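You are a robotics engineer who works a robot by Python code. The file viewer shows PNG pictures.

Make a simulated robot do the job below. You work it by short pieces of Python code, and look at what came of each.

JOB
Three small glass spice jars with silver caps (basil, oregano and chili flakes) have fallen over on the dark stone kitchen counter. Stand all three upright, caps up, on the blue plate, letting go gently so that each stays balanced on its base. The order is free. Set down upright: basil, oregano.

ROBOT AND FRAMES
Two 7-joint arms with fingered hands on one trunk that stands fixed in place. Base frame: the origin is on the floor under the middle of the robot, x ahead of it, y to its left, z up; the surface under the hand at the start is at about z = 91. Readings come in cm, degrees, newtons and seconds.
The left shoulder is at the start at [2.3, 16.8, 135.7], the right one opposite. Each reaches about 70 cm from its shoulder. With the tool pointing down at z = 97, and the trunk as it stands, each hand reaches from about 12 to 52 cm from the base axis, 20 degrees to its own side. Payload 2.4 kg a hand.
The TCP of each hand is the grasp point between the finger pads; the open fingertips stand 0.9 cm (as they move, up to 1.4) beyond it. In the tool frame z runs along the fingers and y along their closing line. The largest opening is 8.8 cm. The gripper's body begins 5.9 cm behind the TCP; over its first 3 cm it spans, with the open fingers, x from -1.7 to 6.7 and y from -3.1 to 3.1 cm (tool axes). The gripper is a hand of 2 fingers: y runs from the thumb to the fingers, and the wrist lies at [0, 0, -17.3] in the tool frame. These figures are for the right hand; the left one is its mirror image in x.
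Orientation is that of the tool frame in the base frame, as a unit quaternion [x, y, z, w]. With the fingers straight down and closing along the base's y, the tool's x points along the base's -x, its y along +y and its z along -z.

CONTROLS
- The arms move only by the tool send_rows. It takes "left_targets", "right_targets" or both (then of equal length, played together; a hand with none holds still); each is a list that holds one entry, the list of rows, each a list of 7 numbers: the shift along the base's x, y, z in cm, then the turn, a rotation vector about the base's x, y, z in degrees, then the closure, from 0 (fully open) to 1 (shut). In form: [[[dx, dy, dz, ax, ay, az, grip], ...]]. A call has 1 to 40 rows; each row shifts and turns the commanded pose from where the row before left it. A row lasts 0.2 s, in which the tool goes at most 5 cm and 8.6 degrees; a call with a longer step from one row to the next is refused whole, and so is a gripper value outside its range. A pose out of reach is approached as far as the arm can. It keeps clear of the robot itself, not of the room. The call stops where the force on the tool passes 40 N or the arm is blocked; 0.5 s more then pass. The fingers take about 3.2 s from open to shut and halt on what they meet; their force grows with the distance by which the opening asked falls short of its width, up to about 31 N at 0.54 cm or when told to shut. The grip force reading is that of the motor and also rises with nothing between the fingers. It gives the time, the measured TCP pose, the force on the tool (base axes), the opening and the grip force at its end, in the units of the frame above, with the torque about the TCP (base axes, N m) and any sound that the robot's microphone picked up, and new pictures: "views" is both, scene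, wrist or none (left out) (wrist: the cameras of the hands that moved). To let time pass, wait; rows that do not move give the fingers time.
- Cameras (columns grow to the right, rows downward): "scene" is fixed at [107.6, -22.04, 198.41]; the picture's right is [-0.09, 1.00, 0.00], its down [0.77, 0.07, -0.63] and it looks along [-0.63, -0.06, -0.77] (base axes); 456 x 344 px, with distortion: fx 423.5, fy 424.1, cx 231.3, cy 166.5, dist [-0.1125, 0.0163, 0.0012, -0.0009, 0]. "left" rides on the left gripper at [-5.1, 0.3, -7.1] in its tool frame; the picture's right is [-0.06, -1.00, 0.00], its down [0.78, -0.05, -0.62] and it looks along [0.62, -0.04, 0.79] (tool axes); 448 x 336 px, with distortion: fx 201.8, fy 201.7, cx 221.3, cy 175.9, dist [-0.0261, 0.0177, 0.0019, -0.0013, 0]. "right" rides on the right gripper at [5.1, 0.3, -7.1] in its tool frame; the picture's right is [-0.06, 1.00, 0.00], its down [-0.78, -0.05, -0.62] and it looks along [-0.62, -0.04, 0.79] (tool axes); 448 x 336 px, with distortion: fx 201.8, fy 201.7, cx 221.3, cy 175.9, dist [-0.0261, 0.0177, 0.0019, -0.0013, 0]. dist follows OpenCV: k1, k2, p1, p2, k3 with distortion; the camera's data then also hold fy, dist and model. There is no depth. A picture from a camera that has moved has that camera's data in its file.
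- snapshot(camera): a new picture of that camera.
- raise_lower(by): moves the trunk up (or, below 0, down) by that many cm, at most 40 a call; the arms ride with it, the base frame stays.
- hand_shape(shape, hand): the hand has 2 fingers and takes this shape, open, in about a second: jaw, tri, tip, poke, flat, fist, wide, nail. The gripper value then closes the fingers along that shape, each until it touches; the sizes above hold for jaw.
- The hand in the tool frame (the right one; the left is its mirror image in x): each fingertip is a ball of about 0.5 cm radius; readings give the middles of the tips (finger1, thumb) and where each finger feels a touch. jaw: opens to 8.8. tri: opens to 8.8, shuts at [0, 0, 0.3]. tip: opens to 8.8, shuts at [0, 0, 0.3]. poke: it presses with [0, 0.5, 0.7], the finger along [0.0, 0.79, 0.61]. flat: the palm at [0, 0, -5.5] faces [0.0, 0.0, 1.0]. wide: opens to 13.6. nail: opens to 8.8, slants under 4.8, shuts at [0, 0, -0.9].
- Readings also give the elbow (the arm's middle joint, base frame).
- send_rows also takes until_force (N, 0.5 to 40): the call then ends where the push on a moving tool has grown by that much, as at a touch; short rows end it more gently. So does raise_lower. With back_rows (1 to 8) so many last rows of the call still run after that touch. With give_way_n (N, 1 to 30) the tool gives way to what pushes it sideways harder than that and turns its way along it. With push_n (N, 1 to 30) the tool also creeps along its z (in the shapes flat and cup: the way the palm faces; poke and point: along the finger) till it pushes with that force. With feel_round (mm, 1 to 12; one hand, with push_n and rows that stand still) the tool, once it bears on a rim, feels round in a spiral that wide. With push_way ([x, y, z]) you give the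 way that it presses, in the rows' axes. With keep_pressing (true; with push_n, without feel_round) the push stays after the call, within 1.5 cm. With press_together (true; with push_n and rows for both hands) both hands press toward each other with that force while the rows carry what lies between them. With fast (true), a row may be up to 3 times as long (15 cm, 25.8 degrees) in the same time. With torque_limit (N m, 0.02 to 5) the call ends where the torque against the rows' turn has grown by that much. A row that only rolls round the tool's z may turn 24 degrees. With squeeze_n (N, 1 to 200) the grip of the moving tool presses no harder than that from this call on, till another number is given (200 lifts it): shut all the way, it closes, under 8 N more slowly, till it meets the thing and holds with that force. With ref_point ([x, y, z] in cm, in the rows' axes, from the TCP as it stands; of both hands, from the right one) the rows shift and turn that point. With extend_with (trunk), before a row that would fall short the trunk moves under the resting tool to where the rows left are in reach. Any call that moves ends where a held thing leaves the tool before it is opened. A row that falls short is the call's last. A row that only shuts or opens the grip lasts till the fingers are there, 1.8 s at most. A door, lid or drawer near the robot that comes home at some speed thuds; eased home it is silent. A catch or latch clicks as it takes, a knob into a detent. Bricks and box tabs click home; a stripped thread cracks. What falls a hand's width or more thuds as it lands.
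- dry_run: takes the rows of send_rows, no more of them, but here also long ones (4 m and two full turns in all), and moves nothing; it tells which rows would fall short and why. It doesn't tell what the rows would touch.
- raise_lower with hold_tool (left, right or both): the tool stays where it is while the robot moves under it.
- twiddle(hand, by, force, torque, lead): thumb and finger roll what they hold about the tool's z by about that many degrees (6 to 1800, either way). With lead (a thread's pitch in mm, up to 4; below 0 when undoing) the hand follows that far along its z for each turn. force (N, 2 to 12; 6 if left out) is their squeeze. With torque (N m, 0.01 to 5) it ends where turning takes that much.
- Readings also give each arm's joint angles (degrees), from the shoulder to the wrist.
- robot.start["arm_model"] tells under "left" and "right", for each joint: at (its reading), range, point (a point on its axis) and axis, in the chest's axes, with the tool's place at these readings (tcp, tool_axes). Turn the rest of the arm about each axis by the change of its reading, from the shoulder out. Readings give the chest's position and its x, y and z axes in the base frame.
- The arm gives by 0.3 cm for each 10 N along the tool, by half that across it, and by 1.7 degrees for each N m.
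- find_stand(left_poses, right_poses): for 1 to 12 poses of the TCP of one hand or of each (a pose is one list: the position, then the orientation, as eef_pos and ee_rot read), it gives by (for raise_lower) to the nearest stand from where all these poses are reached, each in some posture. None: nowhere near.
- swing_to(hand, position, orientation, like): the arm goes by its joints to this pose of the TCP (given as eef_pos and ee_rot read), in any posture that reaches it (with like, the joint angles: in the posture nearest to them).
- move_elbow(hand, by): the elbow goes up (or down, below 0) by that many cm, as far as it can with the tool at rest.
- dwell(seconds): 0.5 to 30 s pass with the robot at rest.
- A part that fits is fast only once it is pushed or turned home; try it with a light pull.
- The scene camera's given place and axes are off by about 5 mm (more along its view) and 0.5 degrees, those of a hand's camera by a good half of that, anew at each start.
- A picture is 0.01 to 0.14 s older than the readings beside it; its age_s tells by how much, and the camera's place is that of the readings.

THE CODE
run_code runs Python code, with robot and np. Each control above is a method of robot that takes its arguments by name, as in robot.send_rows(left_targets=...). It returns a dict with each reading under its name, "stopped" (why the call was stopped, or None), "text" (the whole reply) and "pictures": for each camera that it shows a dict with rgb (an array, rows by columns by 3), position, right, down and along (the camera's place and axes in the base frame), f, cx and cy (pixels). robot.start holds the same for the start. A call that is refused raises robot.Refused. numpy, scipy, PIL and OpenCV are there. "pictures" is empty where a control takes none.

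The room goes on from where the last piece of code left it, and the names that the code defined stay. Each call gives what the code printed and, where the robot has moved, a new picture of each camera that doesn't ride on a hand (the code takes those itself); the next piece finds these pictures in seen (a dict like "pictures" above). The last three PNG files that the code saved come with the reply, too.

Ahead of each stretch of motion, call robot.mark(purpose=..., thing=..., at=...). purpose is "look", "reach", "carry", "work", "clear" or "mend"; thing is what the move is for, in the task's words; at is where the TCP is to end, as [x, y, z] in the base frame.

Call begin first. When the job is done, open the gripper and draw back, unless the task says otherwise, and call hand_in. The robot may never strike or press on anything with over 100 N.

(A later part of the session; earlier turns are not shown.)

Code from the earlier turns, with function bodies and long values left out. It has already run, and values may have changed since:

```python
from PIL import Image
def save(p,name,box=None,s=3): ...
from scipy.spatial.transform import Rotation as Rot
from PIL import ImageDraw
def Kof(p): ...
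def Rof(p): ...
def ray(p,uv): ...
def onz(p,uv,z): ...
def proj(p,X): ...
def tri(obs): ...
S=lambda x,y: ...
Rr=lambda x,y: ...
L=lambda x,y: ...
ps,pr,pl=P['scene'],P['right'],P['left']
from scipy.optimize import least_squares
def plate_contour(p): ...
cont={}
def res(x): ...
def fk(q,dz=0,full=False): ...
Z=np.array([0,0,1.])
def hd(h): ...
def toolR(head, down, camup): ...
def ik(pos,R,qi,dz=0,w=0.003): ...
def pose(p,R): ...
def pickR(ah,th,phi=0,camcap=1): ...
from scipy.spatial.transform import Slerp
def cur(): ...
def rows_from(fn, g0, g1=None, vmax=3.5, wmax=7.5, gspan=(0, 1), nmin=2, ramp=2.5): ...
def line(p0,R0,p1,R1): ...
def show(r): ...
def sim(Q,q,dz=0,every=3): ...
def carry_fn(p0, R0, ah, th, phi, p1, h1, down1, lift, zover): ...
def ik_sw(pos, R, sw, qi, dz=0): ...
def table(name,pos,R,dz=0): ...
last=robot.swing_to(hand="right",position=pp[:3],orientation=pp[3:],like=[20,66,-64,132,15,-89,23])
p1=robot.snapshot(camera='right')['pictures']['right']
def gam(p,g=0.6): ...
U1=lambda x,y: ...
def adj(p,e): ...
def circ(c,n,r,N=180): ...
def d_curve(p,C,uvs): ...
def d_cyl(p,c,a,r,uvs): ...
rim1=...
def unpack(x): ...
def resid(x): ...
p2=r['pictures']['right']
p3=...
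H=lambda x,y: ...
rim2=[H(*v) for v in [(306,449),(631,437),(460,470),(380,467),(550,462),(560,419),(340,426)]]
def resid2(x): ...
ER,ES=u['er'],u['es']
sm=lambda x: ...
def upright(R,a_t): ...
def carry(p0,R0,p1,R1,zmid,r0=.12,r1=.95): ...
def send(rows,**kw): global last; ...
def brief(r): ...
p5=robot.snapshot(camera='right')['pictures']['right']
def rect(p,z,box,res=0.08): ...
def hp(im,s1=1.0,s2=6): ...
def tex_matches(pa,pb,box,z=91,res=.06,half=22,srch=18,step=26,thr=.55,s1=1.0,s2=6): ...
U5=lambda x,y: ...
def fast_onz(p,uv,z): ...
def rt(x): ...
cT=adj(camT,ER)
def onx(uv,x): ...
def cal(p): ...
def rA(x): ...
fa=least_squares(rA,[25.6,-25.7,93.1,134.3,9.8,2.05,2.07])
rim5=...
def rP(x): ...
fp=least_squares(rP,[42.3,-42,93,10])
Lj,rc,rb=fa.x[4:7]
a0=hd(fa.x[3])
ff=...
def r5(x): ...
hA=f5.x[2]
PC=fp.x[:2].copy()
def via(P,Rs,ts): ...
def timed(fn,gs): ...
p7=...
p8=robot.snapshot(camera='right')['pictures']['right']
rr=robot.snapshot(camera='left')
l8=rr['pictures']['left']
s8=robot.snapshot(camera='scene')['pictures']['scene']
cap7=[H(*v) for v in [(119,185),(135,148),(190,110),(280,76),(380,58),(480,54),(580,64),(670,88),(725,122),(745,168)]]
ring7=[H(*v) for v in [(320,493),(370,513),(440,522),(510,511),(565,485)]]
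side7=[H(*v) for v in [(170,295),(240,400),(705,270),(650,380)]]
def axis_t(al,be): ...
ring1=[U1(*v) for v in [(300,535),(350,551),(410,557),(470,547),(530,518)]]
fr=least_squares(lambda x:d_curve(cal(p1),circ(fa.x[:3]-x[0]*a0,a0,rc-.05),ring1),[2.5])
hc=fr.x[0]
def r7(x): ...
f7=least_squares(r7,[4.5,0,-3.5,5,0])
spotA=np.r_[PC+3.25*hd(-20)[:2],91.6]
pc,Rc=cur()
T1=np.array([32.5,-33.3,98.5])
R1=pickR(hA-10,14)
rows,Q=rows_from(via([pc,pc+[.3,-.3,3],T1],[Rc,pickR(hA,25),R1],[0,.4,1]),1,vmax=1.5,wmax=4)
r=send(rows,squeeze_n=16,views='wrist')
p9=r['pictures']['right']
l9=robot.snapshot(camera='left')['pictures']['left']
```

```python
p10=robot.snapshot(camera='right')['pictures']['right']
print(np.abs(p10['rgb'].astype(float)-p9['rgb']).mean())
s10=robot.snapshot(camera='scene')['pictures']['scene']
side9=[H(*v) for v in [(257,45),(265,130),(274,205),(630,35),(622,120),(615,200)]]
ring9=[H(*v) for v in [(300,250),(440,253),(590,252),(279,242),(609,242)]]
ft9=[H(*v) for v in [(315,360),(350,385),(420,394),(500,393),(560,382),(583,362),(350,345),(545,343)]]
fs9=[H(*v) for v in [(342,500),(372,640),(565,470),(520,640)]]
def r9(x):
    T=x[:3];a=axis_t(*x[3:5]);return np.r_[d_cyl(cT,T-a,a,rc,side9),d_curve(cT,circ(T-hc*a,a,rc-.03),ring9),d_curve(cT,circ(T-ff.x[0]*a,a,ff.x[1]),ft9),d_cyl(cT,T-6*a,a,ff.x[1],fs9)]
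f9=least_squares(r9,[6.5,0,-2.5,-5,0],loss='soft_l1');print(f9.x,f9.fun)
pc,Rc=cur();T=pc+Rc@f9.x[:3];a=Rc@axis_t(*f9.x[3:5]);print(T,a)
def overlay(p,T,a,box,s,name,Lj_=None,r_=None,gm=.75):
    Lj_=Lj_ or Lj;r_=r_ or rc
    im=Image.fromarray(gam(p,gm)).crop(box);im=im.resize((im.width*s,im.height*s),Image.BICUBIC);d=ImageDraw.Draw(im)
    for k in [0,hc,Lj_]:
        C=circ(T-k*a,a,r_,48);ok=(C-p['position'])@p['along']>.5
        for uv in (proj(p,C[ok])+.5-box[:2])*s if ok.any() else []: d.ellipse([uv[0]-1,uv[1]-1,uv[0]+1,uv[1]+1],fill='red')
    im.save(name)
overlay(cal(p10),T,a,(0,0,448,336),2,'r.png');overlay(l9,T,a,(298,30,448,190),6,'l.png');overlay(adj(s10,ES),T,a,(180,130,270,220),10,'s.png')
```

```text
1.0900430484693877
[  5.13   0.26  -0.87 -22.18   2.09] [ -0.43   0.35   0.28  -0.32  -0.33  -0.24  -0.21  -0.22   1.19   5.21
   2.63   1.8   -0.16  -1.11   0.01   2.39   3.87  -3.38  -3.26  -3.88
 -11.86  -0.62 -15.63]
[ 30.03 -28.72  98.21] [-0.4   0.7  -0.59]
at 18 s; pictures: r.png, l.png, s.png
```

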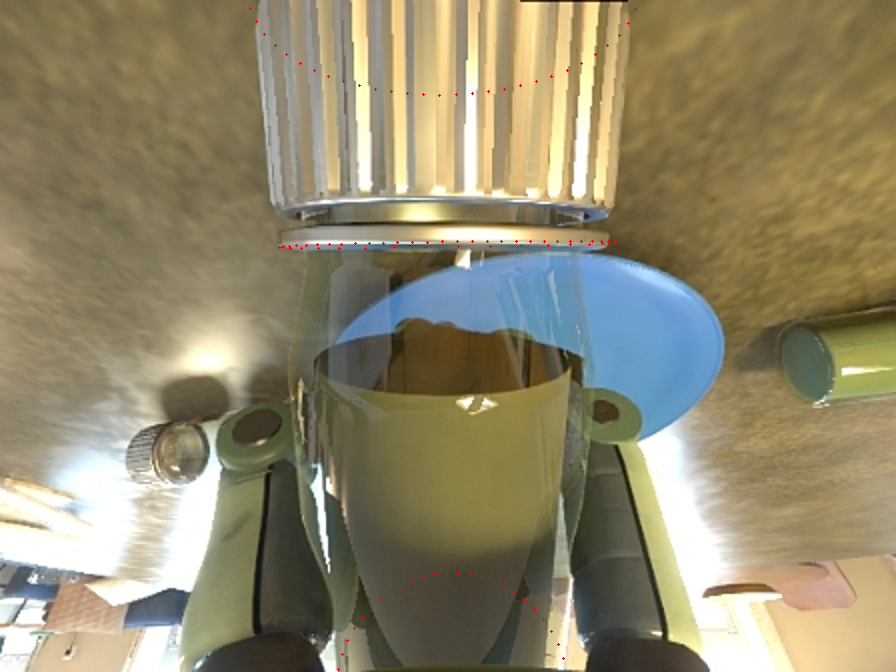

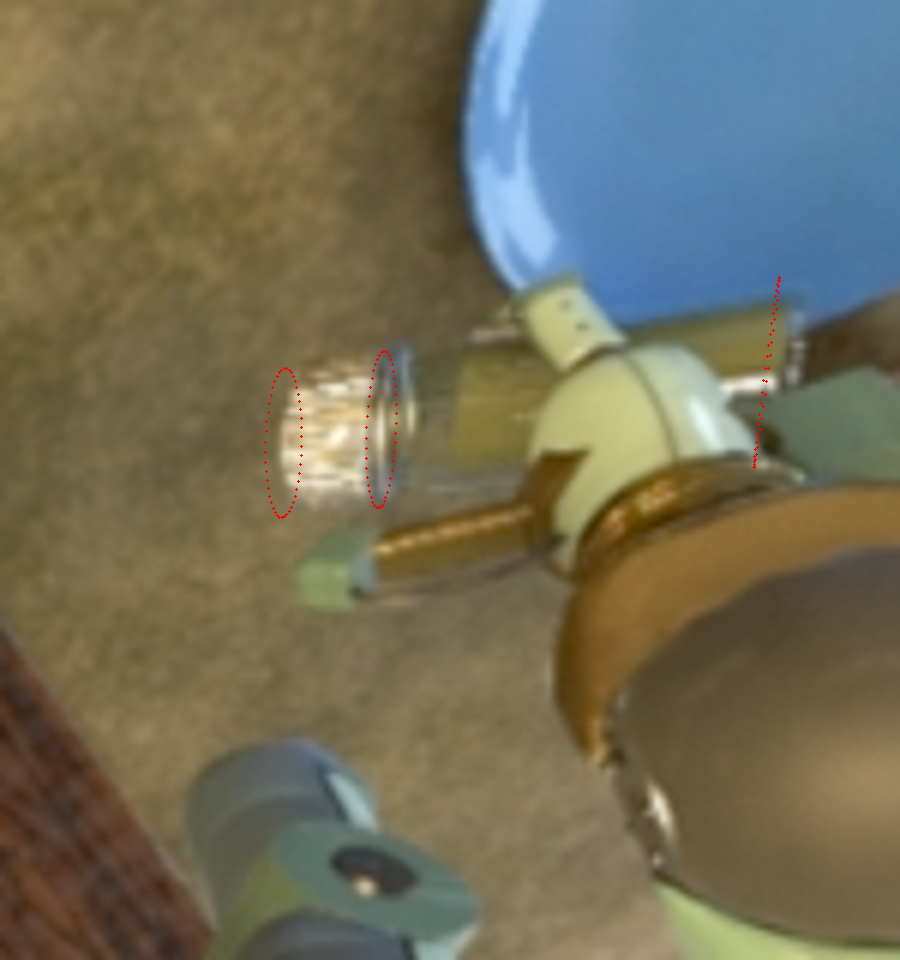

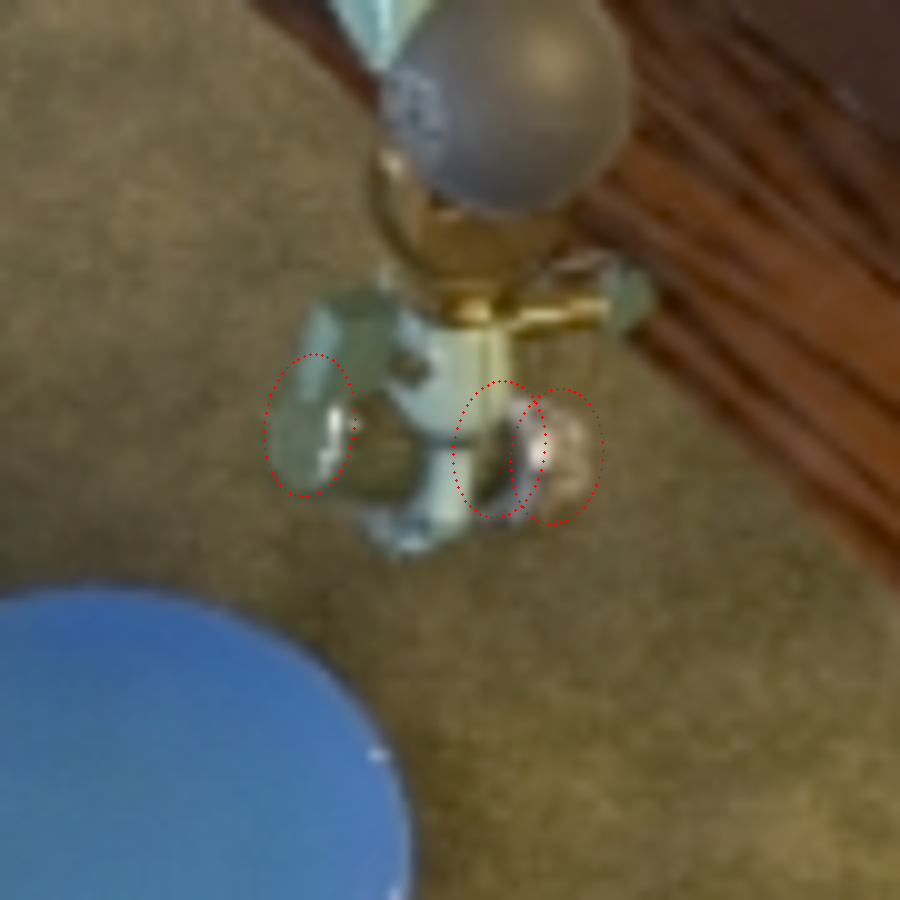

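```python
a_t=axis_t(*f9.x[3:5]);top_t=f9.x[:3].copy();piv_t=top_t-a_t*top_t[0]/a_t[0];print(piv_t,Lj-top_t[0]/a_t[0])
def lowest(p,R,a_t,top_t,Lj_=None,r_=None):
    Lj_=Lj_ or Lj;r_=r_ or rb
    a=R@a_t;T=p+R@top_t;C=np.vstack([circ(T,a,r_,36),circ(T-Lj_*a,a,r_,36)]);return C[C[:,2].argmin()],np.degrees(np.arcsin(a[2]))
pc,Rc=cur();hP=-10
R1=pickR(hP,-50);pv=spotA+2.0*hd(hP)+[0,0,6.3];T1=pv-R1@piv_t
sl=Slerp([0,1],Rot.from_matrix([Rc,R1]));pv0=pc+Rc@piv_t
def fn(s):
    R=sl(np.clip(s,0,1)).as_matrix();p=pv0+(pv-pv0)*sm(s/.9);p[2]=pv0[2]+(pv[2]-pv0[2])*sm((s-.45)/.55);return p-R@piv_t,R
rows,Q=rows_from(fn,1)
qq=sim(Q,np.array(last['right_joint angles']),0,3)
for p,R in Q[::2]:print(*lowest(p,R,a_t,top_t))
print(len(rows),robot.dry_run(right_targets=[rows])['text'])
```

```text
[ 0.    0.06 -2.96] 4.198005110757459
0 [ 32.6  -33.23  98.6 ] [ 26.  65. -52. 102.  47. -73.   5.] 0.0 elb [  9. -40. 124.] wr [ 30. -30. 115.]
3 [ 33.28 -33.37  98.57] [ 23.  66. -49. 101.  51. -67.  14.] 0.0 elb [  9. -41. 125.] wr [ 30. -31. 116.]
6 [ 36.02 -34.83  98.61] [ 21.  65. -43.  93.  57. -57.  24.] 0.0 elb [  9. -41. 124.] wr [ 31. -35. 115.]
9 [ 39.95 -37.24  98.74] [ 21.  61. -38.  81.  64. -50.  30.] 0.0 elb [  9. -40. 123.] wr [ 33. -38. 115.]
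12 [ 44.09 -39.92  98.44] [ 25.  54. -33.  66.  68. -44.  35.] 0.0 elb [ 11. -38. 121.] wr [ 35. -41. 113.]
15 [ 47.42 -42.19  97.27] [ 30.  45. -28.  49.  72. -36.  38.] 0.0 elb [ 14. -35. 120.] wr [ 36. -43. 111.]
18 [ 48.94 -43.36  96.19] [ 32.  40. -23.  39.  72. -26.  49.] 0.0 elb [ 16. -33. 119.] wr [ 36. -42. 108.]
21 [ 49.06 -43.59  96.  ] [ 29.  38. -20.  42.  61. -21.  71.] 0.0 elb [ 15. -33. 118.] wr [ 36. -41. 107.]
[ 30.57 -29.82  96.52] -36.02474197057005
[ 31.22 -29.49  96.64] -33.912438435999185
[ 33.06 -29.6   97.  ] -28.272329449003756
[ 35.82 -30.43  97.52] -21.250680354058687
[ 39.54 -32.    98.16] -13.391928614449544
[ 43.17 -33.98  98.87] -5.15027109972647
[ 39.67 -43.01  98.66] 3.08021229608836
[ 41.55 -43.69  97.23] 10.920177915262762
[ 43.04 -43.89  95.78] 17.963612654757235
[ 43.82 -43.38  94.64] 23.75401581865608
[ 44.07 -42.84  94.13] 27.268349676425576
21 every row is in reach
right fingertips at the last pose, as now bent (base frame): [[48.9, -43.5, 96.1], [49.1, -43.1, 95.9]]
at 18 s; pictures: scene
```

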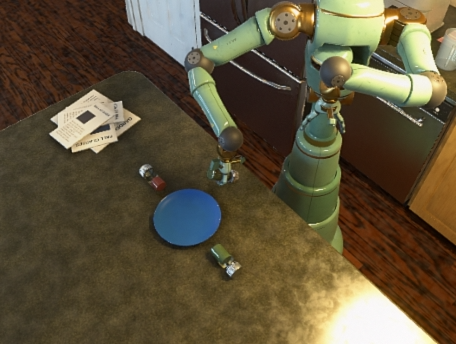

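```python
r=send(rows,views='wrist')
p11=r['pictures']['right'];save(gam(p11,.75),'r0.png',None,2)
d=np.abs(p11['rgb'][5:125,140:300].astype(float)-p9['rgb'][5:125,140:300]).mean();print(d)
```

```text
stopped: None
clock: 23.3
right_eef_pos: [48.96, -43.51, 96.07]
right_ee_rot: [0.904, -0.081, 0.418, 0.034]
right_force: [0.7, -0.2, -0.8]
right_wrist_torque: [0.03, -0.01, -0.02]
right_opening: 0.57
right_finger_force: 16.2
right_shape: jaw
right_fingertips: [[0.06, -0.07, -0.06], [-0.02, -0.61, 0.06]]
right_touch: [[-0.03, 1.83, -3.5], [0.11, -1.33, -1.76]]
right_joint angles: [26.8, 40.1, -22.1, 46.3, 58.5, -21.0, 77.6]
right_elbow: [14.08, -33.38, 117.72]
right joints allow a turn about the tool's z of: [200.0, -360.0]
chest position: [0.76, -0.24, 135.66]
76.10963541666666
at 23 s; pictures: scene, r0.png
```

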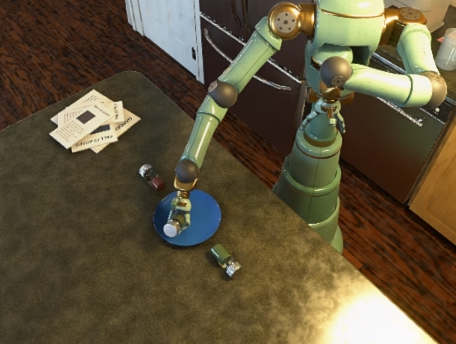

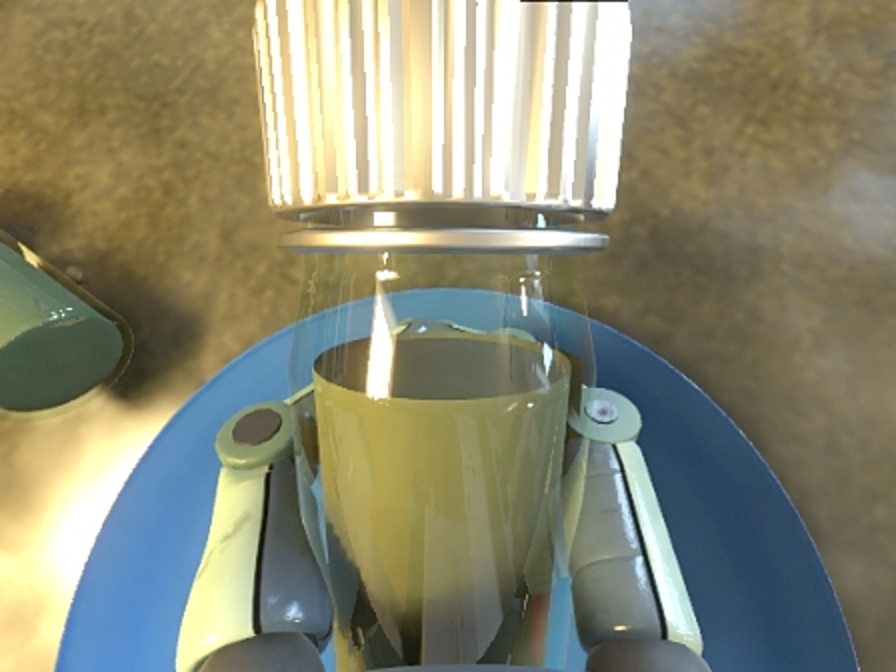

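```python
last=robot.raise_lower(by=-10,hold_tool='right');brief(last)
p12=robot.snapshot(camera='right')['pictures']['right'];save(gam(p12,.75),'r.png',None,3)
rim11=[H(*v) for v in [(57,665),(90,570),(150,455),(200,395),(265,337),(360,300),(440,288),(520,297),(620,332),(700,390),(770,475),(832,660)]]
print(least_squares(lambda x:d_curve(cal(p11),circ(x,Z,fp.x[3]),rim11),fp.x[:3]).x)
```

```text
stopped: None
clock: 25.5
right_eef_pos: [48.92, -43.5, 96.15]
right_ee_rot: [0.904, -0.081, 0.418, 0.035]
right_force: [-0.1, 0.0, -1.4]
right_wrist_torque: [0.01, -0.02, 0.02]
right_opening: 0.57
right_finger_force: 16.1
right_shape: jaw
right_fingertips: [[0.06, -0.07, -0.06], [-0.02, -0.61, 0.06]]
right_touch: [[0.0, 1.77, -3.49], [0.1, -1.35, -1.71]]
right_joint angles: [20.2, 51.4, -13.9, 75.2, 44.7, -39.0, 100.9]
right_elbow: [10.74, -37.42, 109.83]
chest position: [1.18, -0.16, 125.69]
[ 41.86 -41.39  92.44]
at 26 s; pictures: scene, r.png
```

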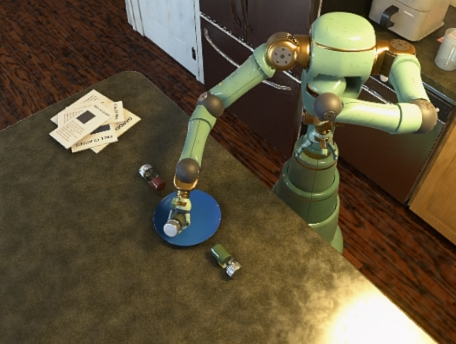

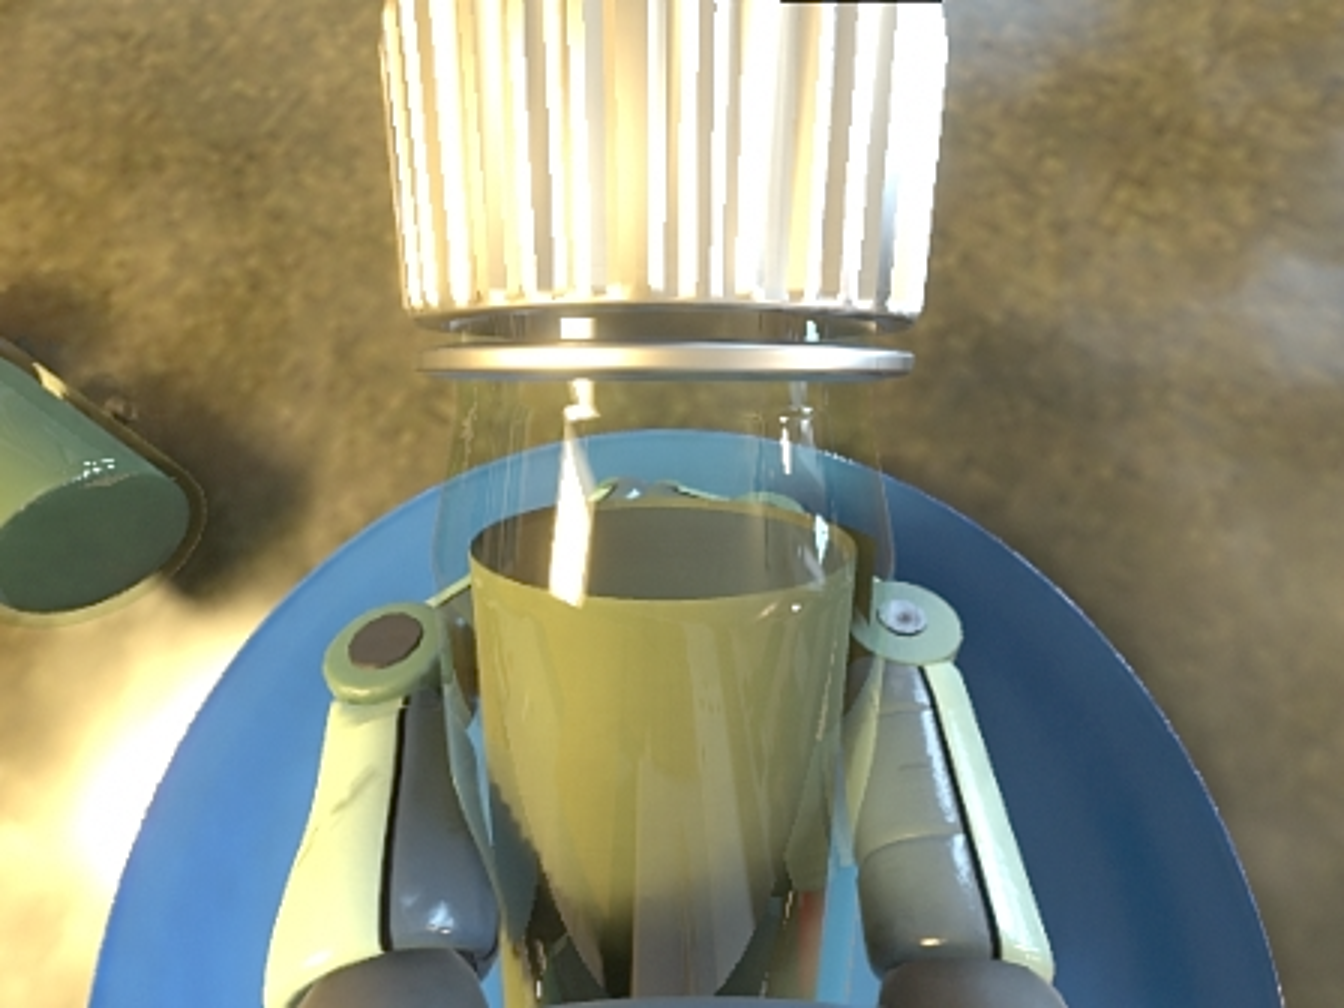

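```python
H3=lambda x,y:np.array([x/3-1/3,y/3-1/3])
rim12=[H3(*v) for v in [(88,1000),(120,880),(175,750),(230,665),(300,580),(400,507),(560,443),(660,429),(780,440),(900,480),(1000,545),(1100,640),(1200,780),(1280,995)]]
def rP(x): 
    C=circ(x[:3],Z,x[3]);return np.r_[d_curve(cal(pr),C,cont['r'][1][::6]),d_curve(cal(p1),C,rim1),d_curve(cal(p2),C,rim2),d_curve(cal(p5),C,rim5),.5*d_curve(cal(p12),C,rim12)]
fp=least_squares(rP,fp.x);print(fp.x,fp.fun[-14:])
print(least_squares(lambda x:d_curve(cal(p12),circ(x,Z,fp.x[3]),rim12),fp.x[:3]).x)
flat1=[U1(*v) for v in [(678,1010),(565,1082),(600,960),(480,945),(280,1020),(430,1095),(640,1055),(655,980)]]
print(least_squares(lambda x:d_curve(cal(p1),circ(np.r_[fp.x[:2],x[0]],Z,x[1]),flat1),[91.6,5.3]).x)
side=[H3(*v) for v in [(382,65),(395,200),(407,305),(947,50),(934,190),(922,300)]]
ft=[H3(*v) for v in [(471,550),(520,583),(600,597),(680,601),(760,595),(830,578),(857,553),(520,515),(640,503),(780,515)]]
fs=[H3(*v) for v in [(480,690),(520,850),(595,985),(845,690),(790,860),(720,980)]]
ring=[H3(*v) for v in [(450,378),(660,382),(890,380)]]
def r12(x):
    T=x[:3];a=axis_t(*x[3:5]);return np.r_[d_cyl(cT,T-a,a,rc,side),d_curve(cT,circ(T-hc*a,a,rc-.05),ring),d_curve(cT,circ(T-ff.x[0]*a,a,x[5]),ft)]
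f12=least_squares(r12,np.r_[f9.x,1.75],loss='soft_l1');print(f12.x,f12.fun)
a_t=axis_t(*f12.x[3:5]);top_t=f12.x[:3].copy();piv_t=top_t-a_t*top_t[0]/a_t[0];print(piv_t,Lj-top_t[0]/a_t[0])
```

```text
[ 41.67 -41.64  93.     9.81] [ 0.29 -0.11 -0.18 -0.43  0.15 -0.36 -0.46 -0.17 -0.14 -0.1  -0.8  -1.01
 -0.36 -0.46]
[ 41.64 -41.6   92.98]
[91.72  5.25]
[  5.05   0.26  -0.88 -24.84   3.09   1.72] [ 0.52  0.29 -0.46  0.03  0.08 -0.42  0.14 -0.03 -0.12 -0.25 -0.32 -0.27
  0.11  0.13  0.27  0.21  0.97 -0.14 -0.72]
[ 0.   -0.04 -3.22] 4.164355893691127
at 26 s; pictures: none, as the robot has not moved
```

```python
PC=np.array([41.65,-41.62]);ZF=91.7
spotA=np.r_[PC+3.15*hd(-20)[:2],ZF]
roll=np.arctan2(a_t[1],a_t[0])
Rz=lambda r:Rot.from_rotvec([0,0,r]).as_matrix()
R2=pickR(hP,-84)@Rz(-roll*.85);print((R2@a_t)@hd(hP+90))
pc,Rc=cur()
a2=R2@a_t;fw=hd(hP)-a2*(hd(hP)@a2);fw/=np.linalg.norm(fw)
edge_t=top_t-Lj*a_t+1.98*(R2.T@fw)
e0=pc+Rc@edge_t;e1=spotA+1.98*hd(hP)+[0,0,.7];print(e0,e1)
sl=Slerp([0,1],Rot.from_matrix([Rc,R2]))
def fn(s):
    R=sl(np.clip(s,0,1)).as_matrix();return e0+(e1-e0)*s-R@edge_t,R
rows,Q=rows_from(fn,1,wmax=5)
sim(Q,np.array(last['right_joint angles']),-10,2)
d=robot.dry_run(right_targets=[rows]);print(d['text'])
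if d['text'].startswith('every'):
    r=send(rows,until_force=5,views='both')
    p13=r['pictures']['right'];s13=r['pictures']['scene'];save(gam(p13,.75),'r.png',None,3);save(s13,'s.png',(135,130,245,260),8)
```

```text
-0.008079250896145468
[ 43.67 -42.24  94.7 ] [ 46.56 -43.04  92.4 ]
0 [ 48.92 -43.5   96.15] [ 22.  50. -15.  71.  45. -39.  99.] 0.0 elb [ 11. -37. 110.] wr [ 36. -41. 107.]
2 [ 49.2  -43.56  96.28] [ 20.  49. -14.  72.  43. -33.  99.] 0.0 elb [ 11. -37. 109.] wr [ 35. -41. 106.]
4 [ 49.64 -43.66  96.5 ] [ 16.  46. -11.  71.  39. -21.  99.] 0.0 elb [ 10. -36. 108.] wr [ 34. -41. 104.]
6 [ 49.94 -43.72  96.63] [15. 43. -9. 67. 36. -7. 97.] 0.0 elb [ 10. -35. 107.] wr [ 34. -41. 101.]
8 [ 50.1  -43.75  96.66] [ 15.  42. -11.  62.  35.   5.  96.] 0.0 elb [ 10. -34. 106.] wr [ 33. -41.  99.]
9 [ 50.12 -43.75  96.66] [ 16.  41. -12.  61.  35.   8.  96.] 0.0 elb [ 10. -34. 106.] wr [ 33. -41.  98.]
every row is in reach
right fingertips at the last pose, as now bent (base frame): [[50.2, -43.7, 96.5], [50.3, -43.3, 96.5]]
stopped: None
clock: 28.4
right_eef_pos: [50.11, -43.88, 96.54]
right_ee_rot: [0.742, -0.042, 0.665, 0.074]
right_force: [-0.4, -0.2, -0.8]
right_wrist_torque: [0.0, -0.02, 0.01]
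right_opening: 0.57
right_finger_force: 16.0
right_shape: jaw
right_fingertips: [[0.06, -0.07, -0.06], [-0.02, -0.61, 0.06]]
right_touch: [[0.04, 1.79, -3.44], [0.12, -1.46, -1.66]]
right_joint angles: [13.8, 41.0, -8.2, 64.3, 32.6, 7.0, 97.1]
right_elbow: [9.78, -34.1, 106.11]
right joints allow a turn about the tool's z of: [100.0, -350.0]
chest position: [1.17, -0.14, 125.68]
at 28 s; pictures: scene, r.png, s.png
```

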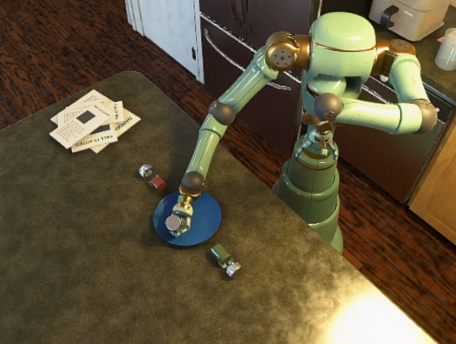

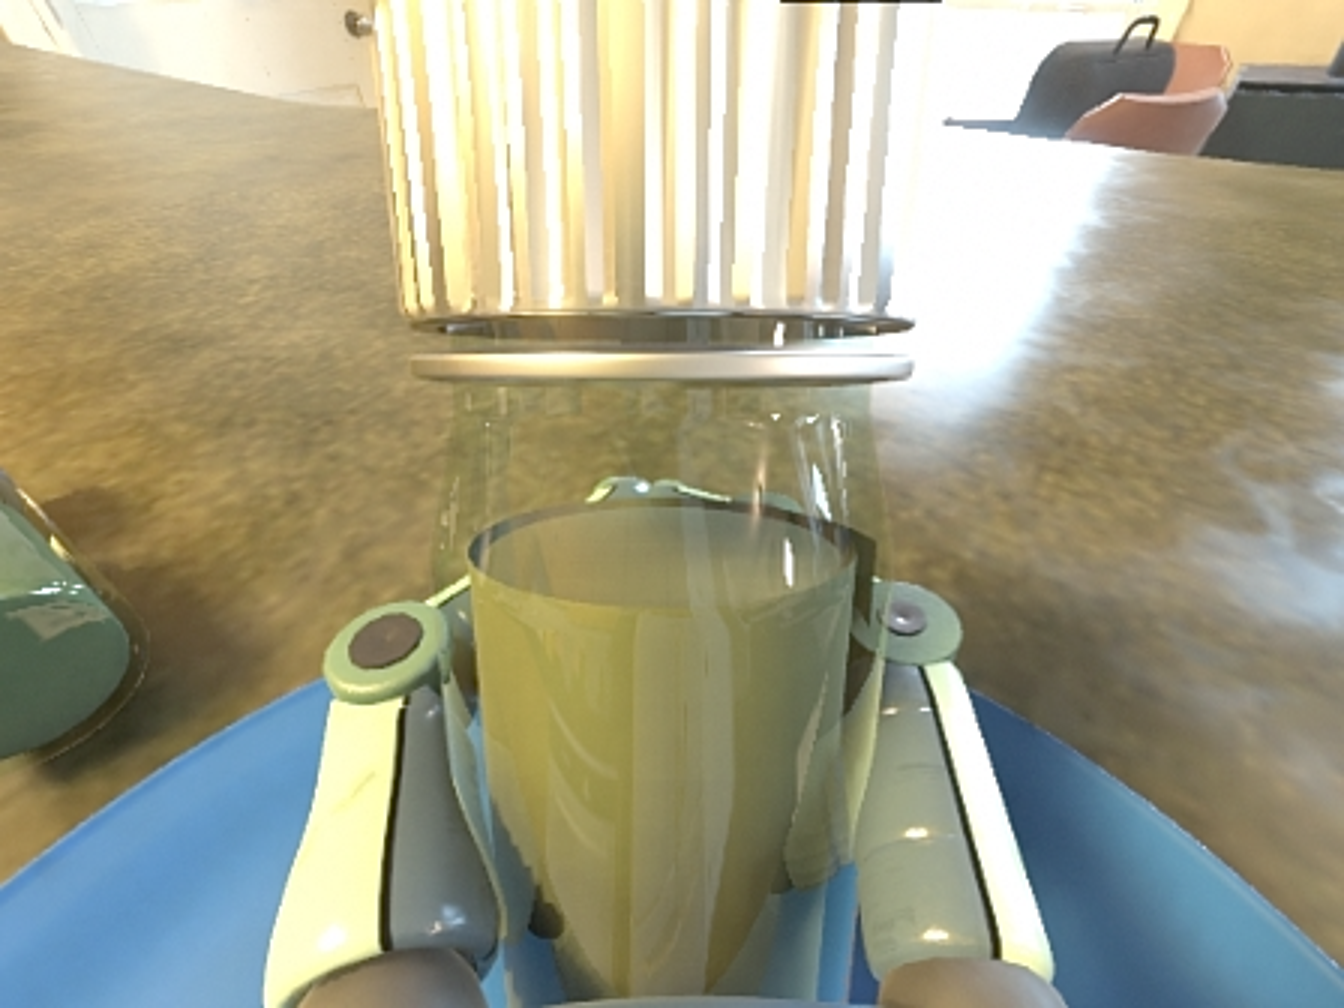

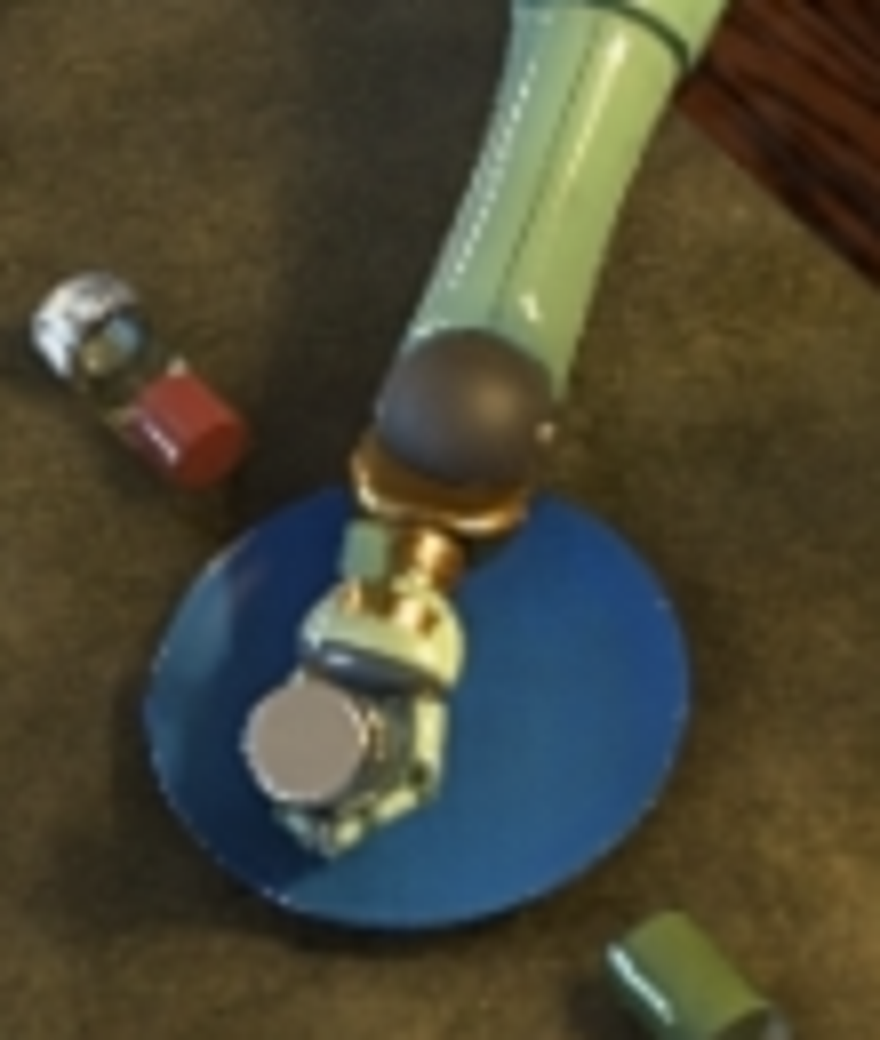

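```python
r=send([[0,0,-.15,0,0,0,1.]]*8,until_force=2,views='wrist')
p14=r['pictures']['right'];save(gam(p14,.75),'r.png',None,3)
pc,Rc=cur();print(pc+Rc@edge_t)
```

```text
stopped: stopped in row 8 (right hand): the force on the tool changed by as much as was asked; the commanded pose now lies on the row's line, as far along as the tool got
clock: 30.5
right_eef_pos: [50.17, -43.9, 95.76]
right_ee_rot: [0.742, -0.043, 0.665, 0.074]
right_force: [0.2, 1.0, -1.0]
right_wrist_torque: [-0.01, 0.02, 0.0]
right_opening: 0.57
right_finger_force: 16.0
right_shape: jaw
right_fingertips: [[0.06, -0.07, -0.06], [-0.02, -0.61, 0.06]]
right_touch: [[0.1, 1.83, -3.47], [0.18, -1.41, -1.79]]
right_joint angles: [15.1, 40.9, -10.3, 61.5, 32.6, 9.1, 97.7]
right_elbow: [10.29, -33.79, 106.23]
right joints allow a turn about the tool's z of: [100.0, -350.0]
chest position: [1.17, -0.13, 125.68]
stopped in row 8 (right hand): the force on the tool changed by as much as was asked; the commanded pose now lies on the row's line, as far along as the tool got
[ 46.6  -43.22  91.5 ]
at 31 s; pictures: scene, r.png
```

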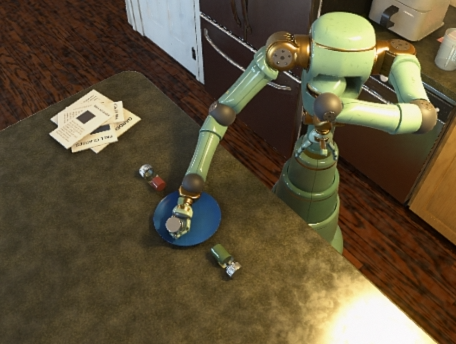

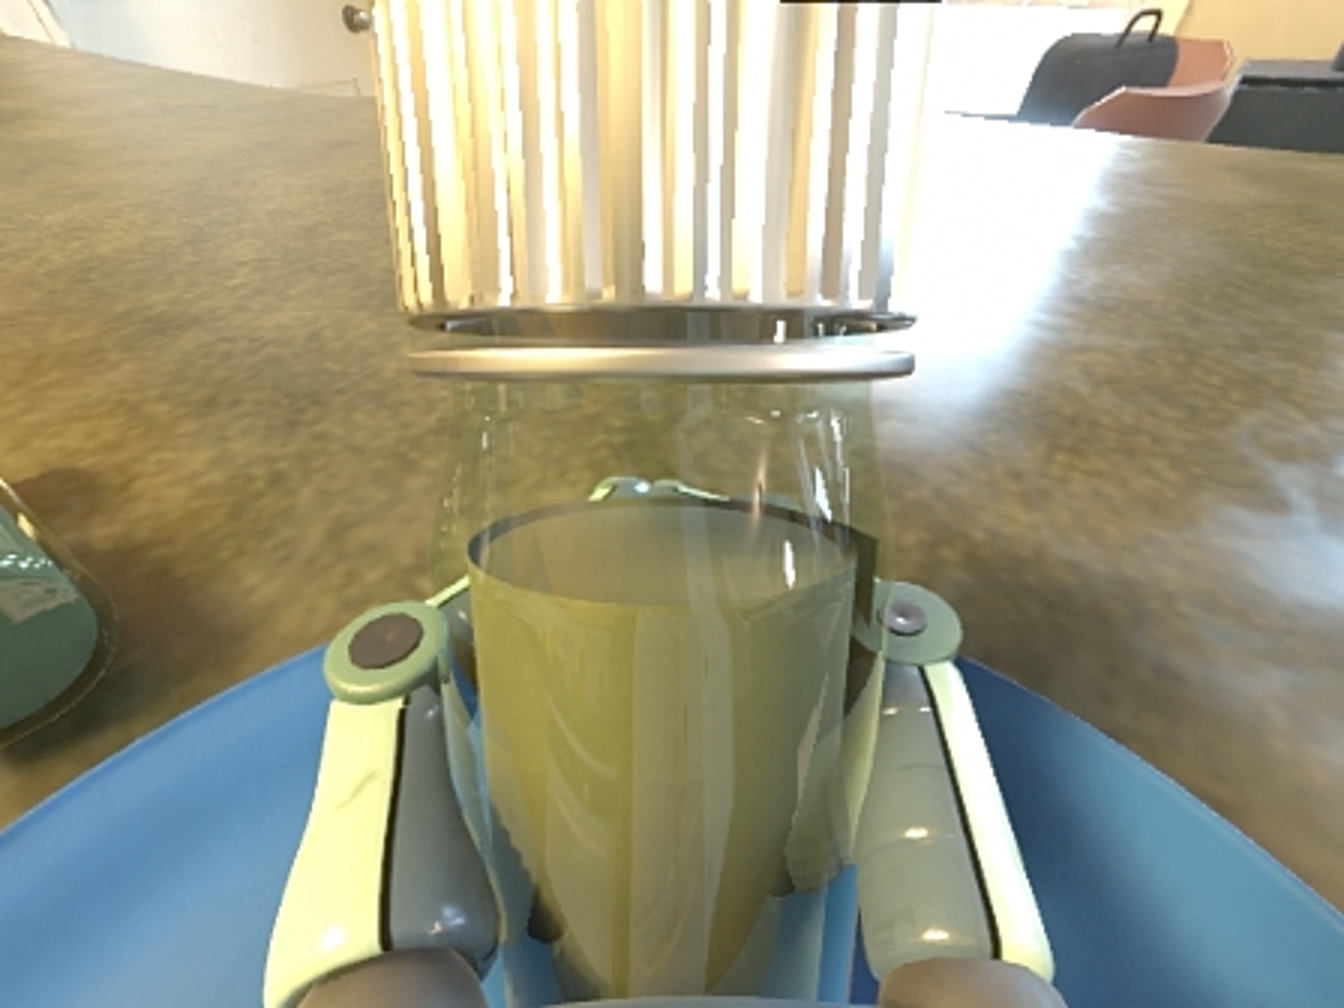

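```python
pc,Rc=cur();E=pc+Rc@edge_t;pv0=pc+Rc@piv_t;lean=np.arccos((Rc@a_t)[2]);print(np.degrees(lean))
ax=hd(hP+90)
def fn(s):
    pv=E+Rot.from_rotvec(-ax*lean*s).apply(pv0-E)-Z*.1*min(1,s*5)
    R=Rot.from_rotvec(ax*np.radians(4)*s).as_matrix()@Rc
    return pv-R@piv_t,R
rows,Q=rows_from(fn,1,vmax=.35);print(len(rows),Q[-1][0])
robot.mark(purpose="carry",thing="oregano jar",at=[float(v) for v in Q[-1][0]])
r=send(rows+[[0,0,0,0,0,0,1.]]*2,squeeze_n=4,views='both')
p15=r['pictures']['right'];s15=r['pictures']['scene'];save(gam(p15,.75),'r.png',None,3);save(s15,'s.png',(135,130,245,260),8)
```

```text
30.818203436966304
10 [ 47.76 -43.48  95.01]
stopped: None
clock: 33.0
right_eef_pos: [47.77, -43.36, 95.02]
right_ee_rot: [0.763, -0.045, 0.64, 0.073]
right_force: [0.1, -0.4, 2.0]
right_mean force: [-0.61, -0.19, 1.16]
right_wrist_torque: [0.02, 0.01, 0.01]
right_opening: 0.38
right_finger_force: 3.7
right_shape: jaw
right_fingertips: [[-0.02, 0.08, 0.13], [-0.02, -0.71, 0.17]]
right_touch: [[0.01, 1.82, -3.63], [-0.14, -1.9, -3.71]]
right_joint angles: [6.8, 40.7, -3.5, 70.6, 32.9, 2.5, 95.7]
right_elbow: [7.27, -34.24, 105.27]
right joints allow a turn about the tool's z of: [110.0, -360.0]
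chest position: [1.31, -0.19, 125.73]
at 33 s; pictures: scene, r.png, s.png
```

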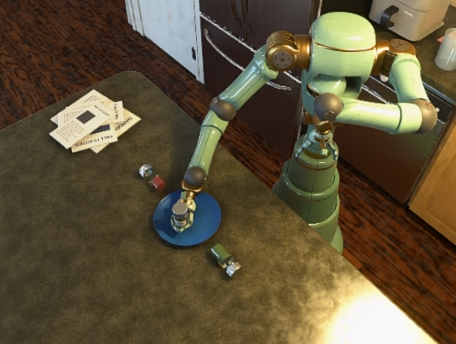

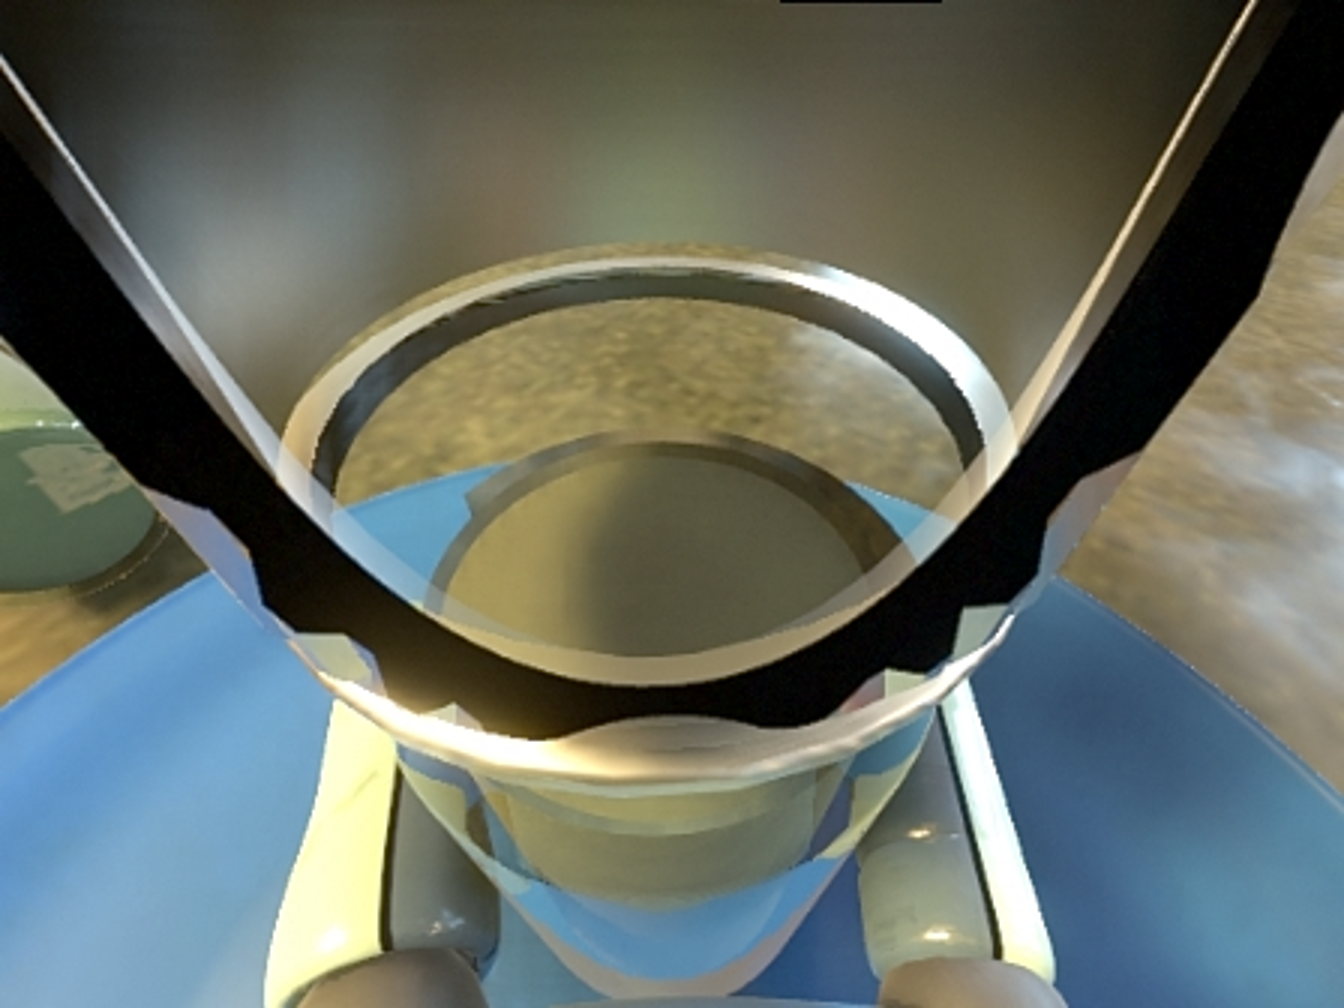

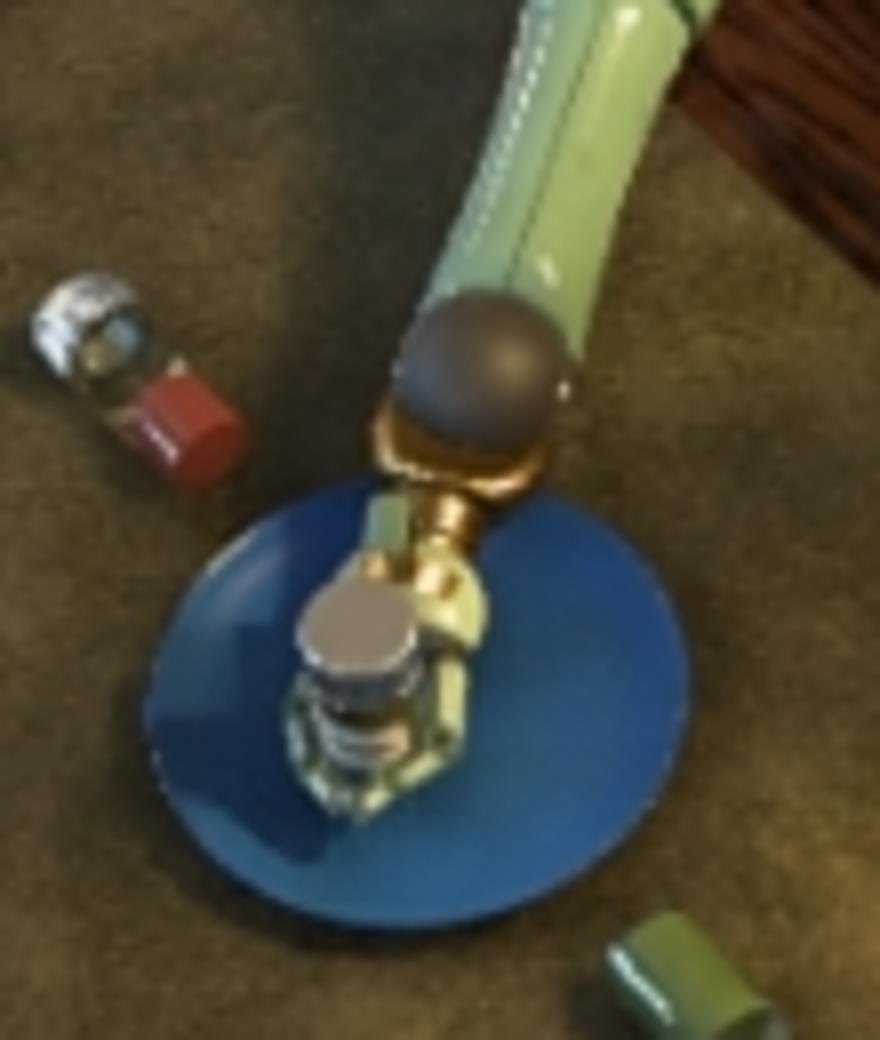

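```python
ring=[H3(*v) for v in [(400,742),(500,781),(650,798),(800,772),(920,715)]]
ft=[H3(*v) for v in [(428,588),(470,519),(560,461),(665,442),(780,467),(850,518),(560,812),(655,835),(760,815)]]
bs=[H3(*v) for v in [(420,790),(520,912),(907,772),(820,905)]]
bb=[H3(*v) for v in [(600,988),(660,999),(730,985)]]
def r15(x):
    T=x[:3];a=axis_t(*x[3:5]);return np.r_[d_cyl(cT,T-6*a,a,rb,bs),d_curve(cT,circ(T-hc*a,a,rc-.05),ring),d_curve(cT,circ(T-ff.x[0]*a,a,1.73),ft),.5*d_curve(cT,circ(T-Lj*a,a,rb-.1),bb)]
f15=least_squares(r15,[5.5,0,-4.2,10,0],loss='soft_l1');print(f15.x,f15.fun)
pc,Rc=cur();T=pc+Rc@f15.x[:3];a=Rc@axis_t(*f15.x[3:5]);print(T,a,T-Lj*a)
overlay(adj(s15,ES),T,a,(145,180,225,250),12,'s.png')
```

```text
[ 5.73  0.16 -4.14  9.32  1.92] [-2.15 -0.48 -1.49  0.54  0.98  0.09 -0.22 -0.34  0.83  0.5   0.43 -0.27
 -0.45 -0.19  0.03 -2.38 -0.11  0.25  1.17 -0.19  0.02]
[ 44.73 -42.68 101.37] [0.01 0.02 1.  ] [ 44.62 -42.86  91.63]
at 33 s; pictures: s.png
```

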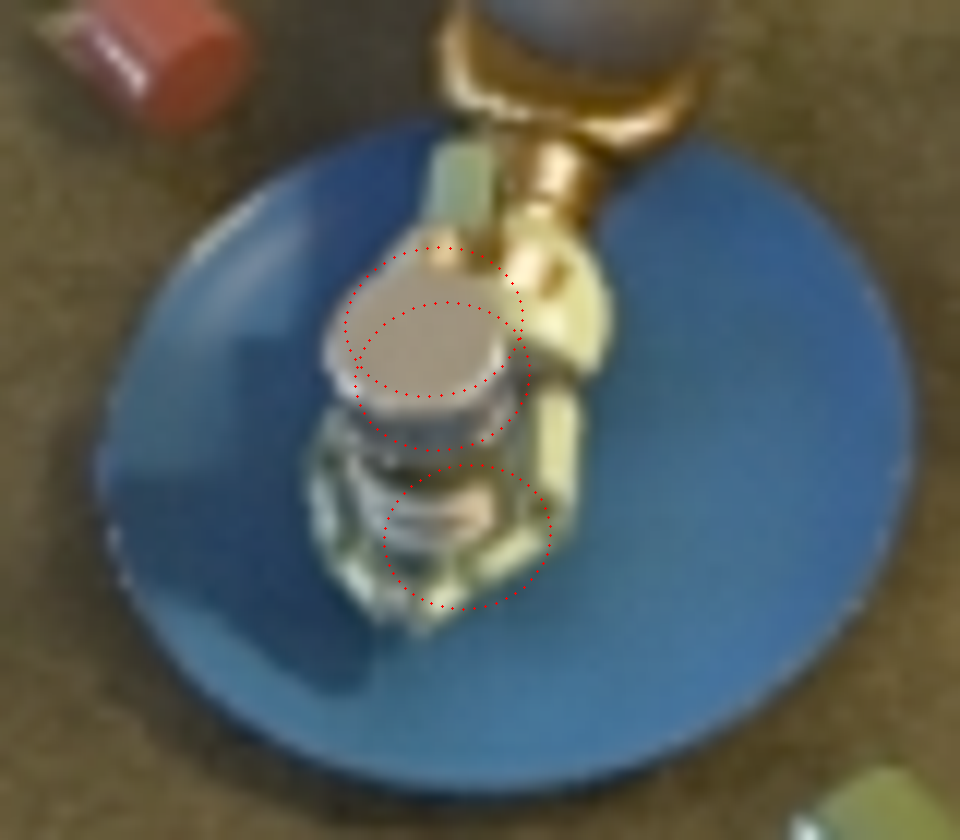

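```python
def sheet(items,name,s=7):
    ims=[]
    for p,box in items:
        im=Image.fromarray(gam(p,.7)).crop(box);ims.append(im.resize((im.width*s,im.height*s),Image.BICUBIC))
    W=max(i.width for i in ims);o=Image.new('RGB',(W,sum(i.height for i in ims)));y=0
    for i in ims:o.paste(i,(0,y));y+=i.height
    o.save(name)
sheet([(p5,(328,95,448,165)),(p3,(328,190,448,250)),(p9,(328,145,448,210))],'b.png')
sheet([(p9,(40,195,160,255)),(p7,(20,215,140,275)),(p1,(60,155,180,215))],'c.png')
save(gam(p12,.7),'r.png',(0,100,90,220),8)
```

```text
at 33 s; pictures: b.png, c.png, r.png
```

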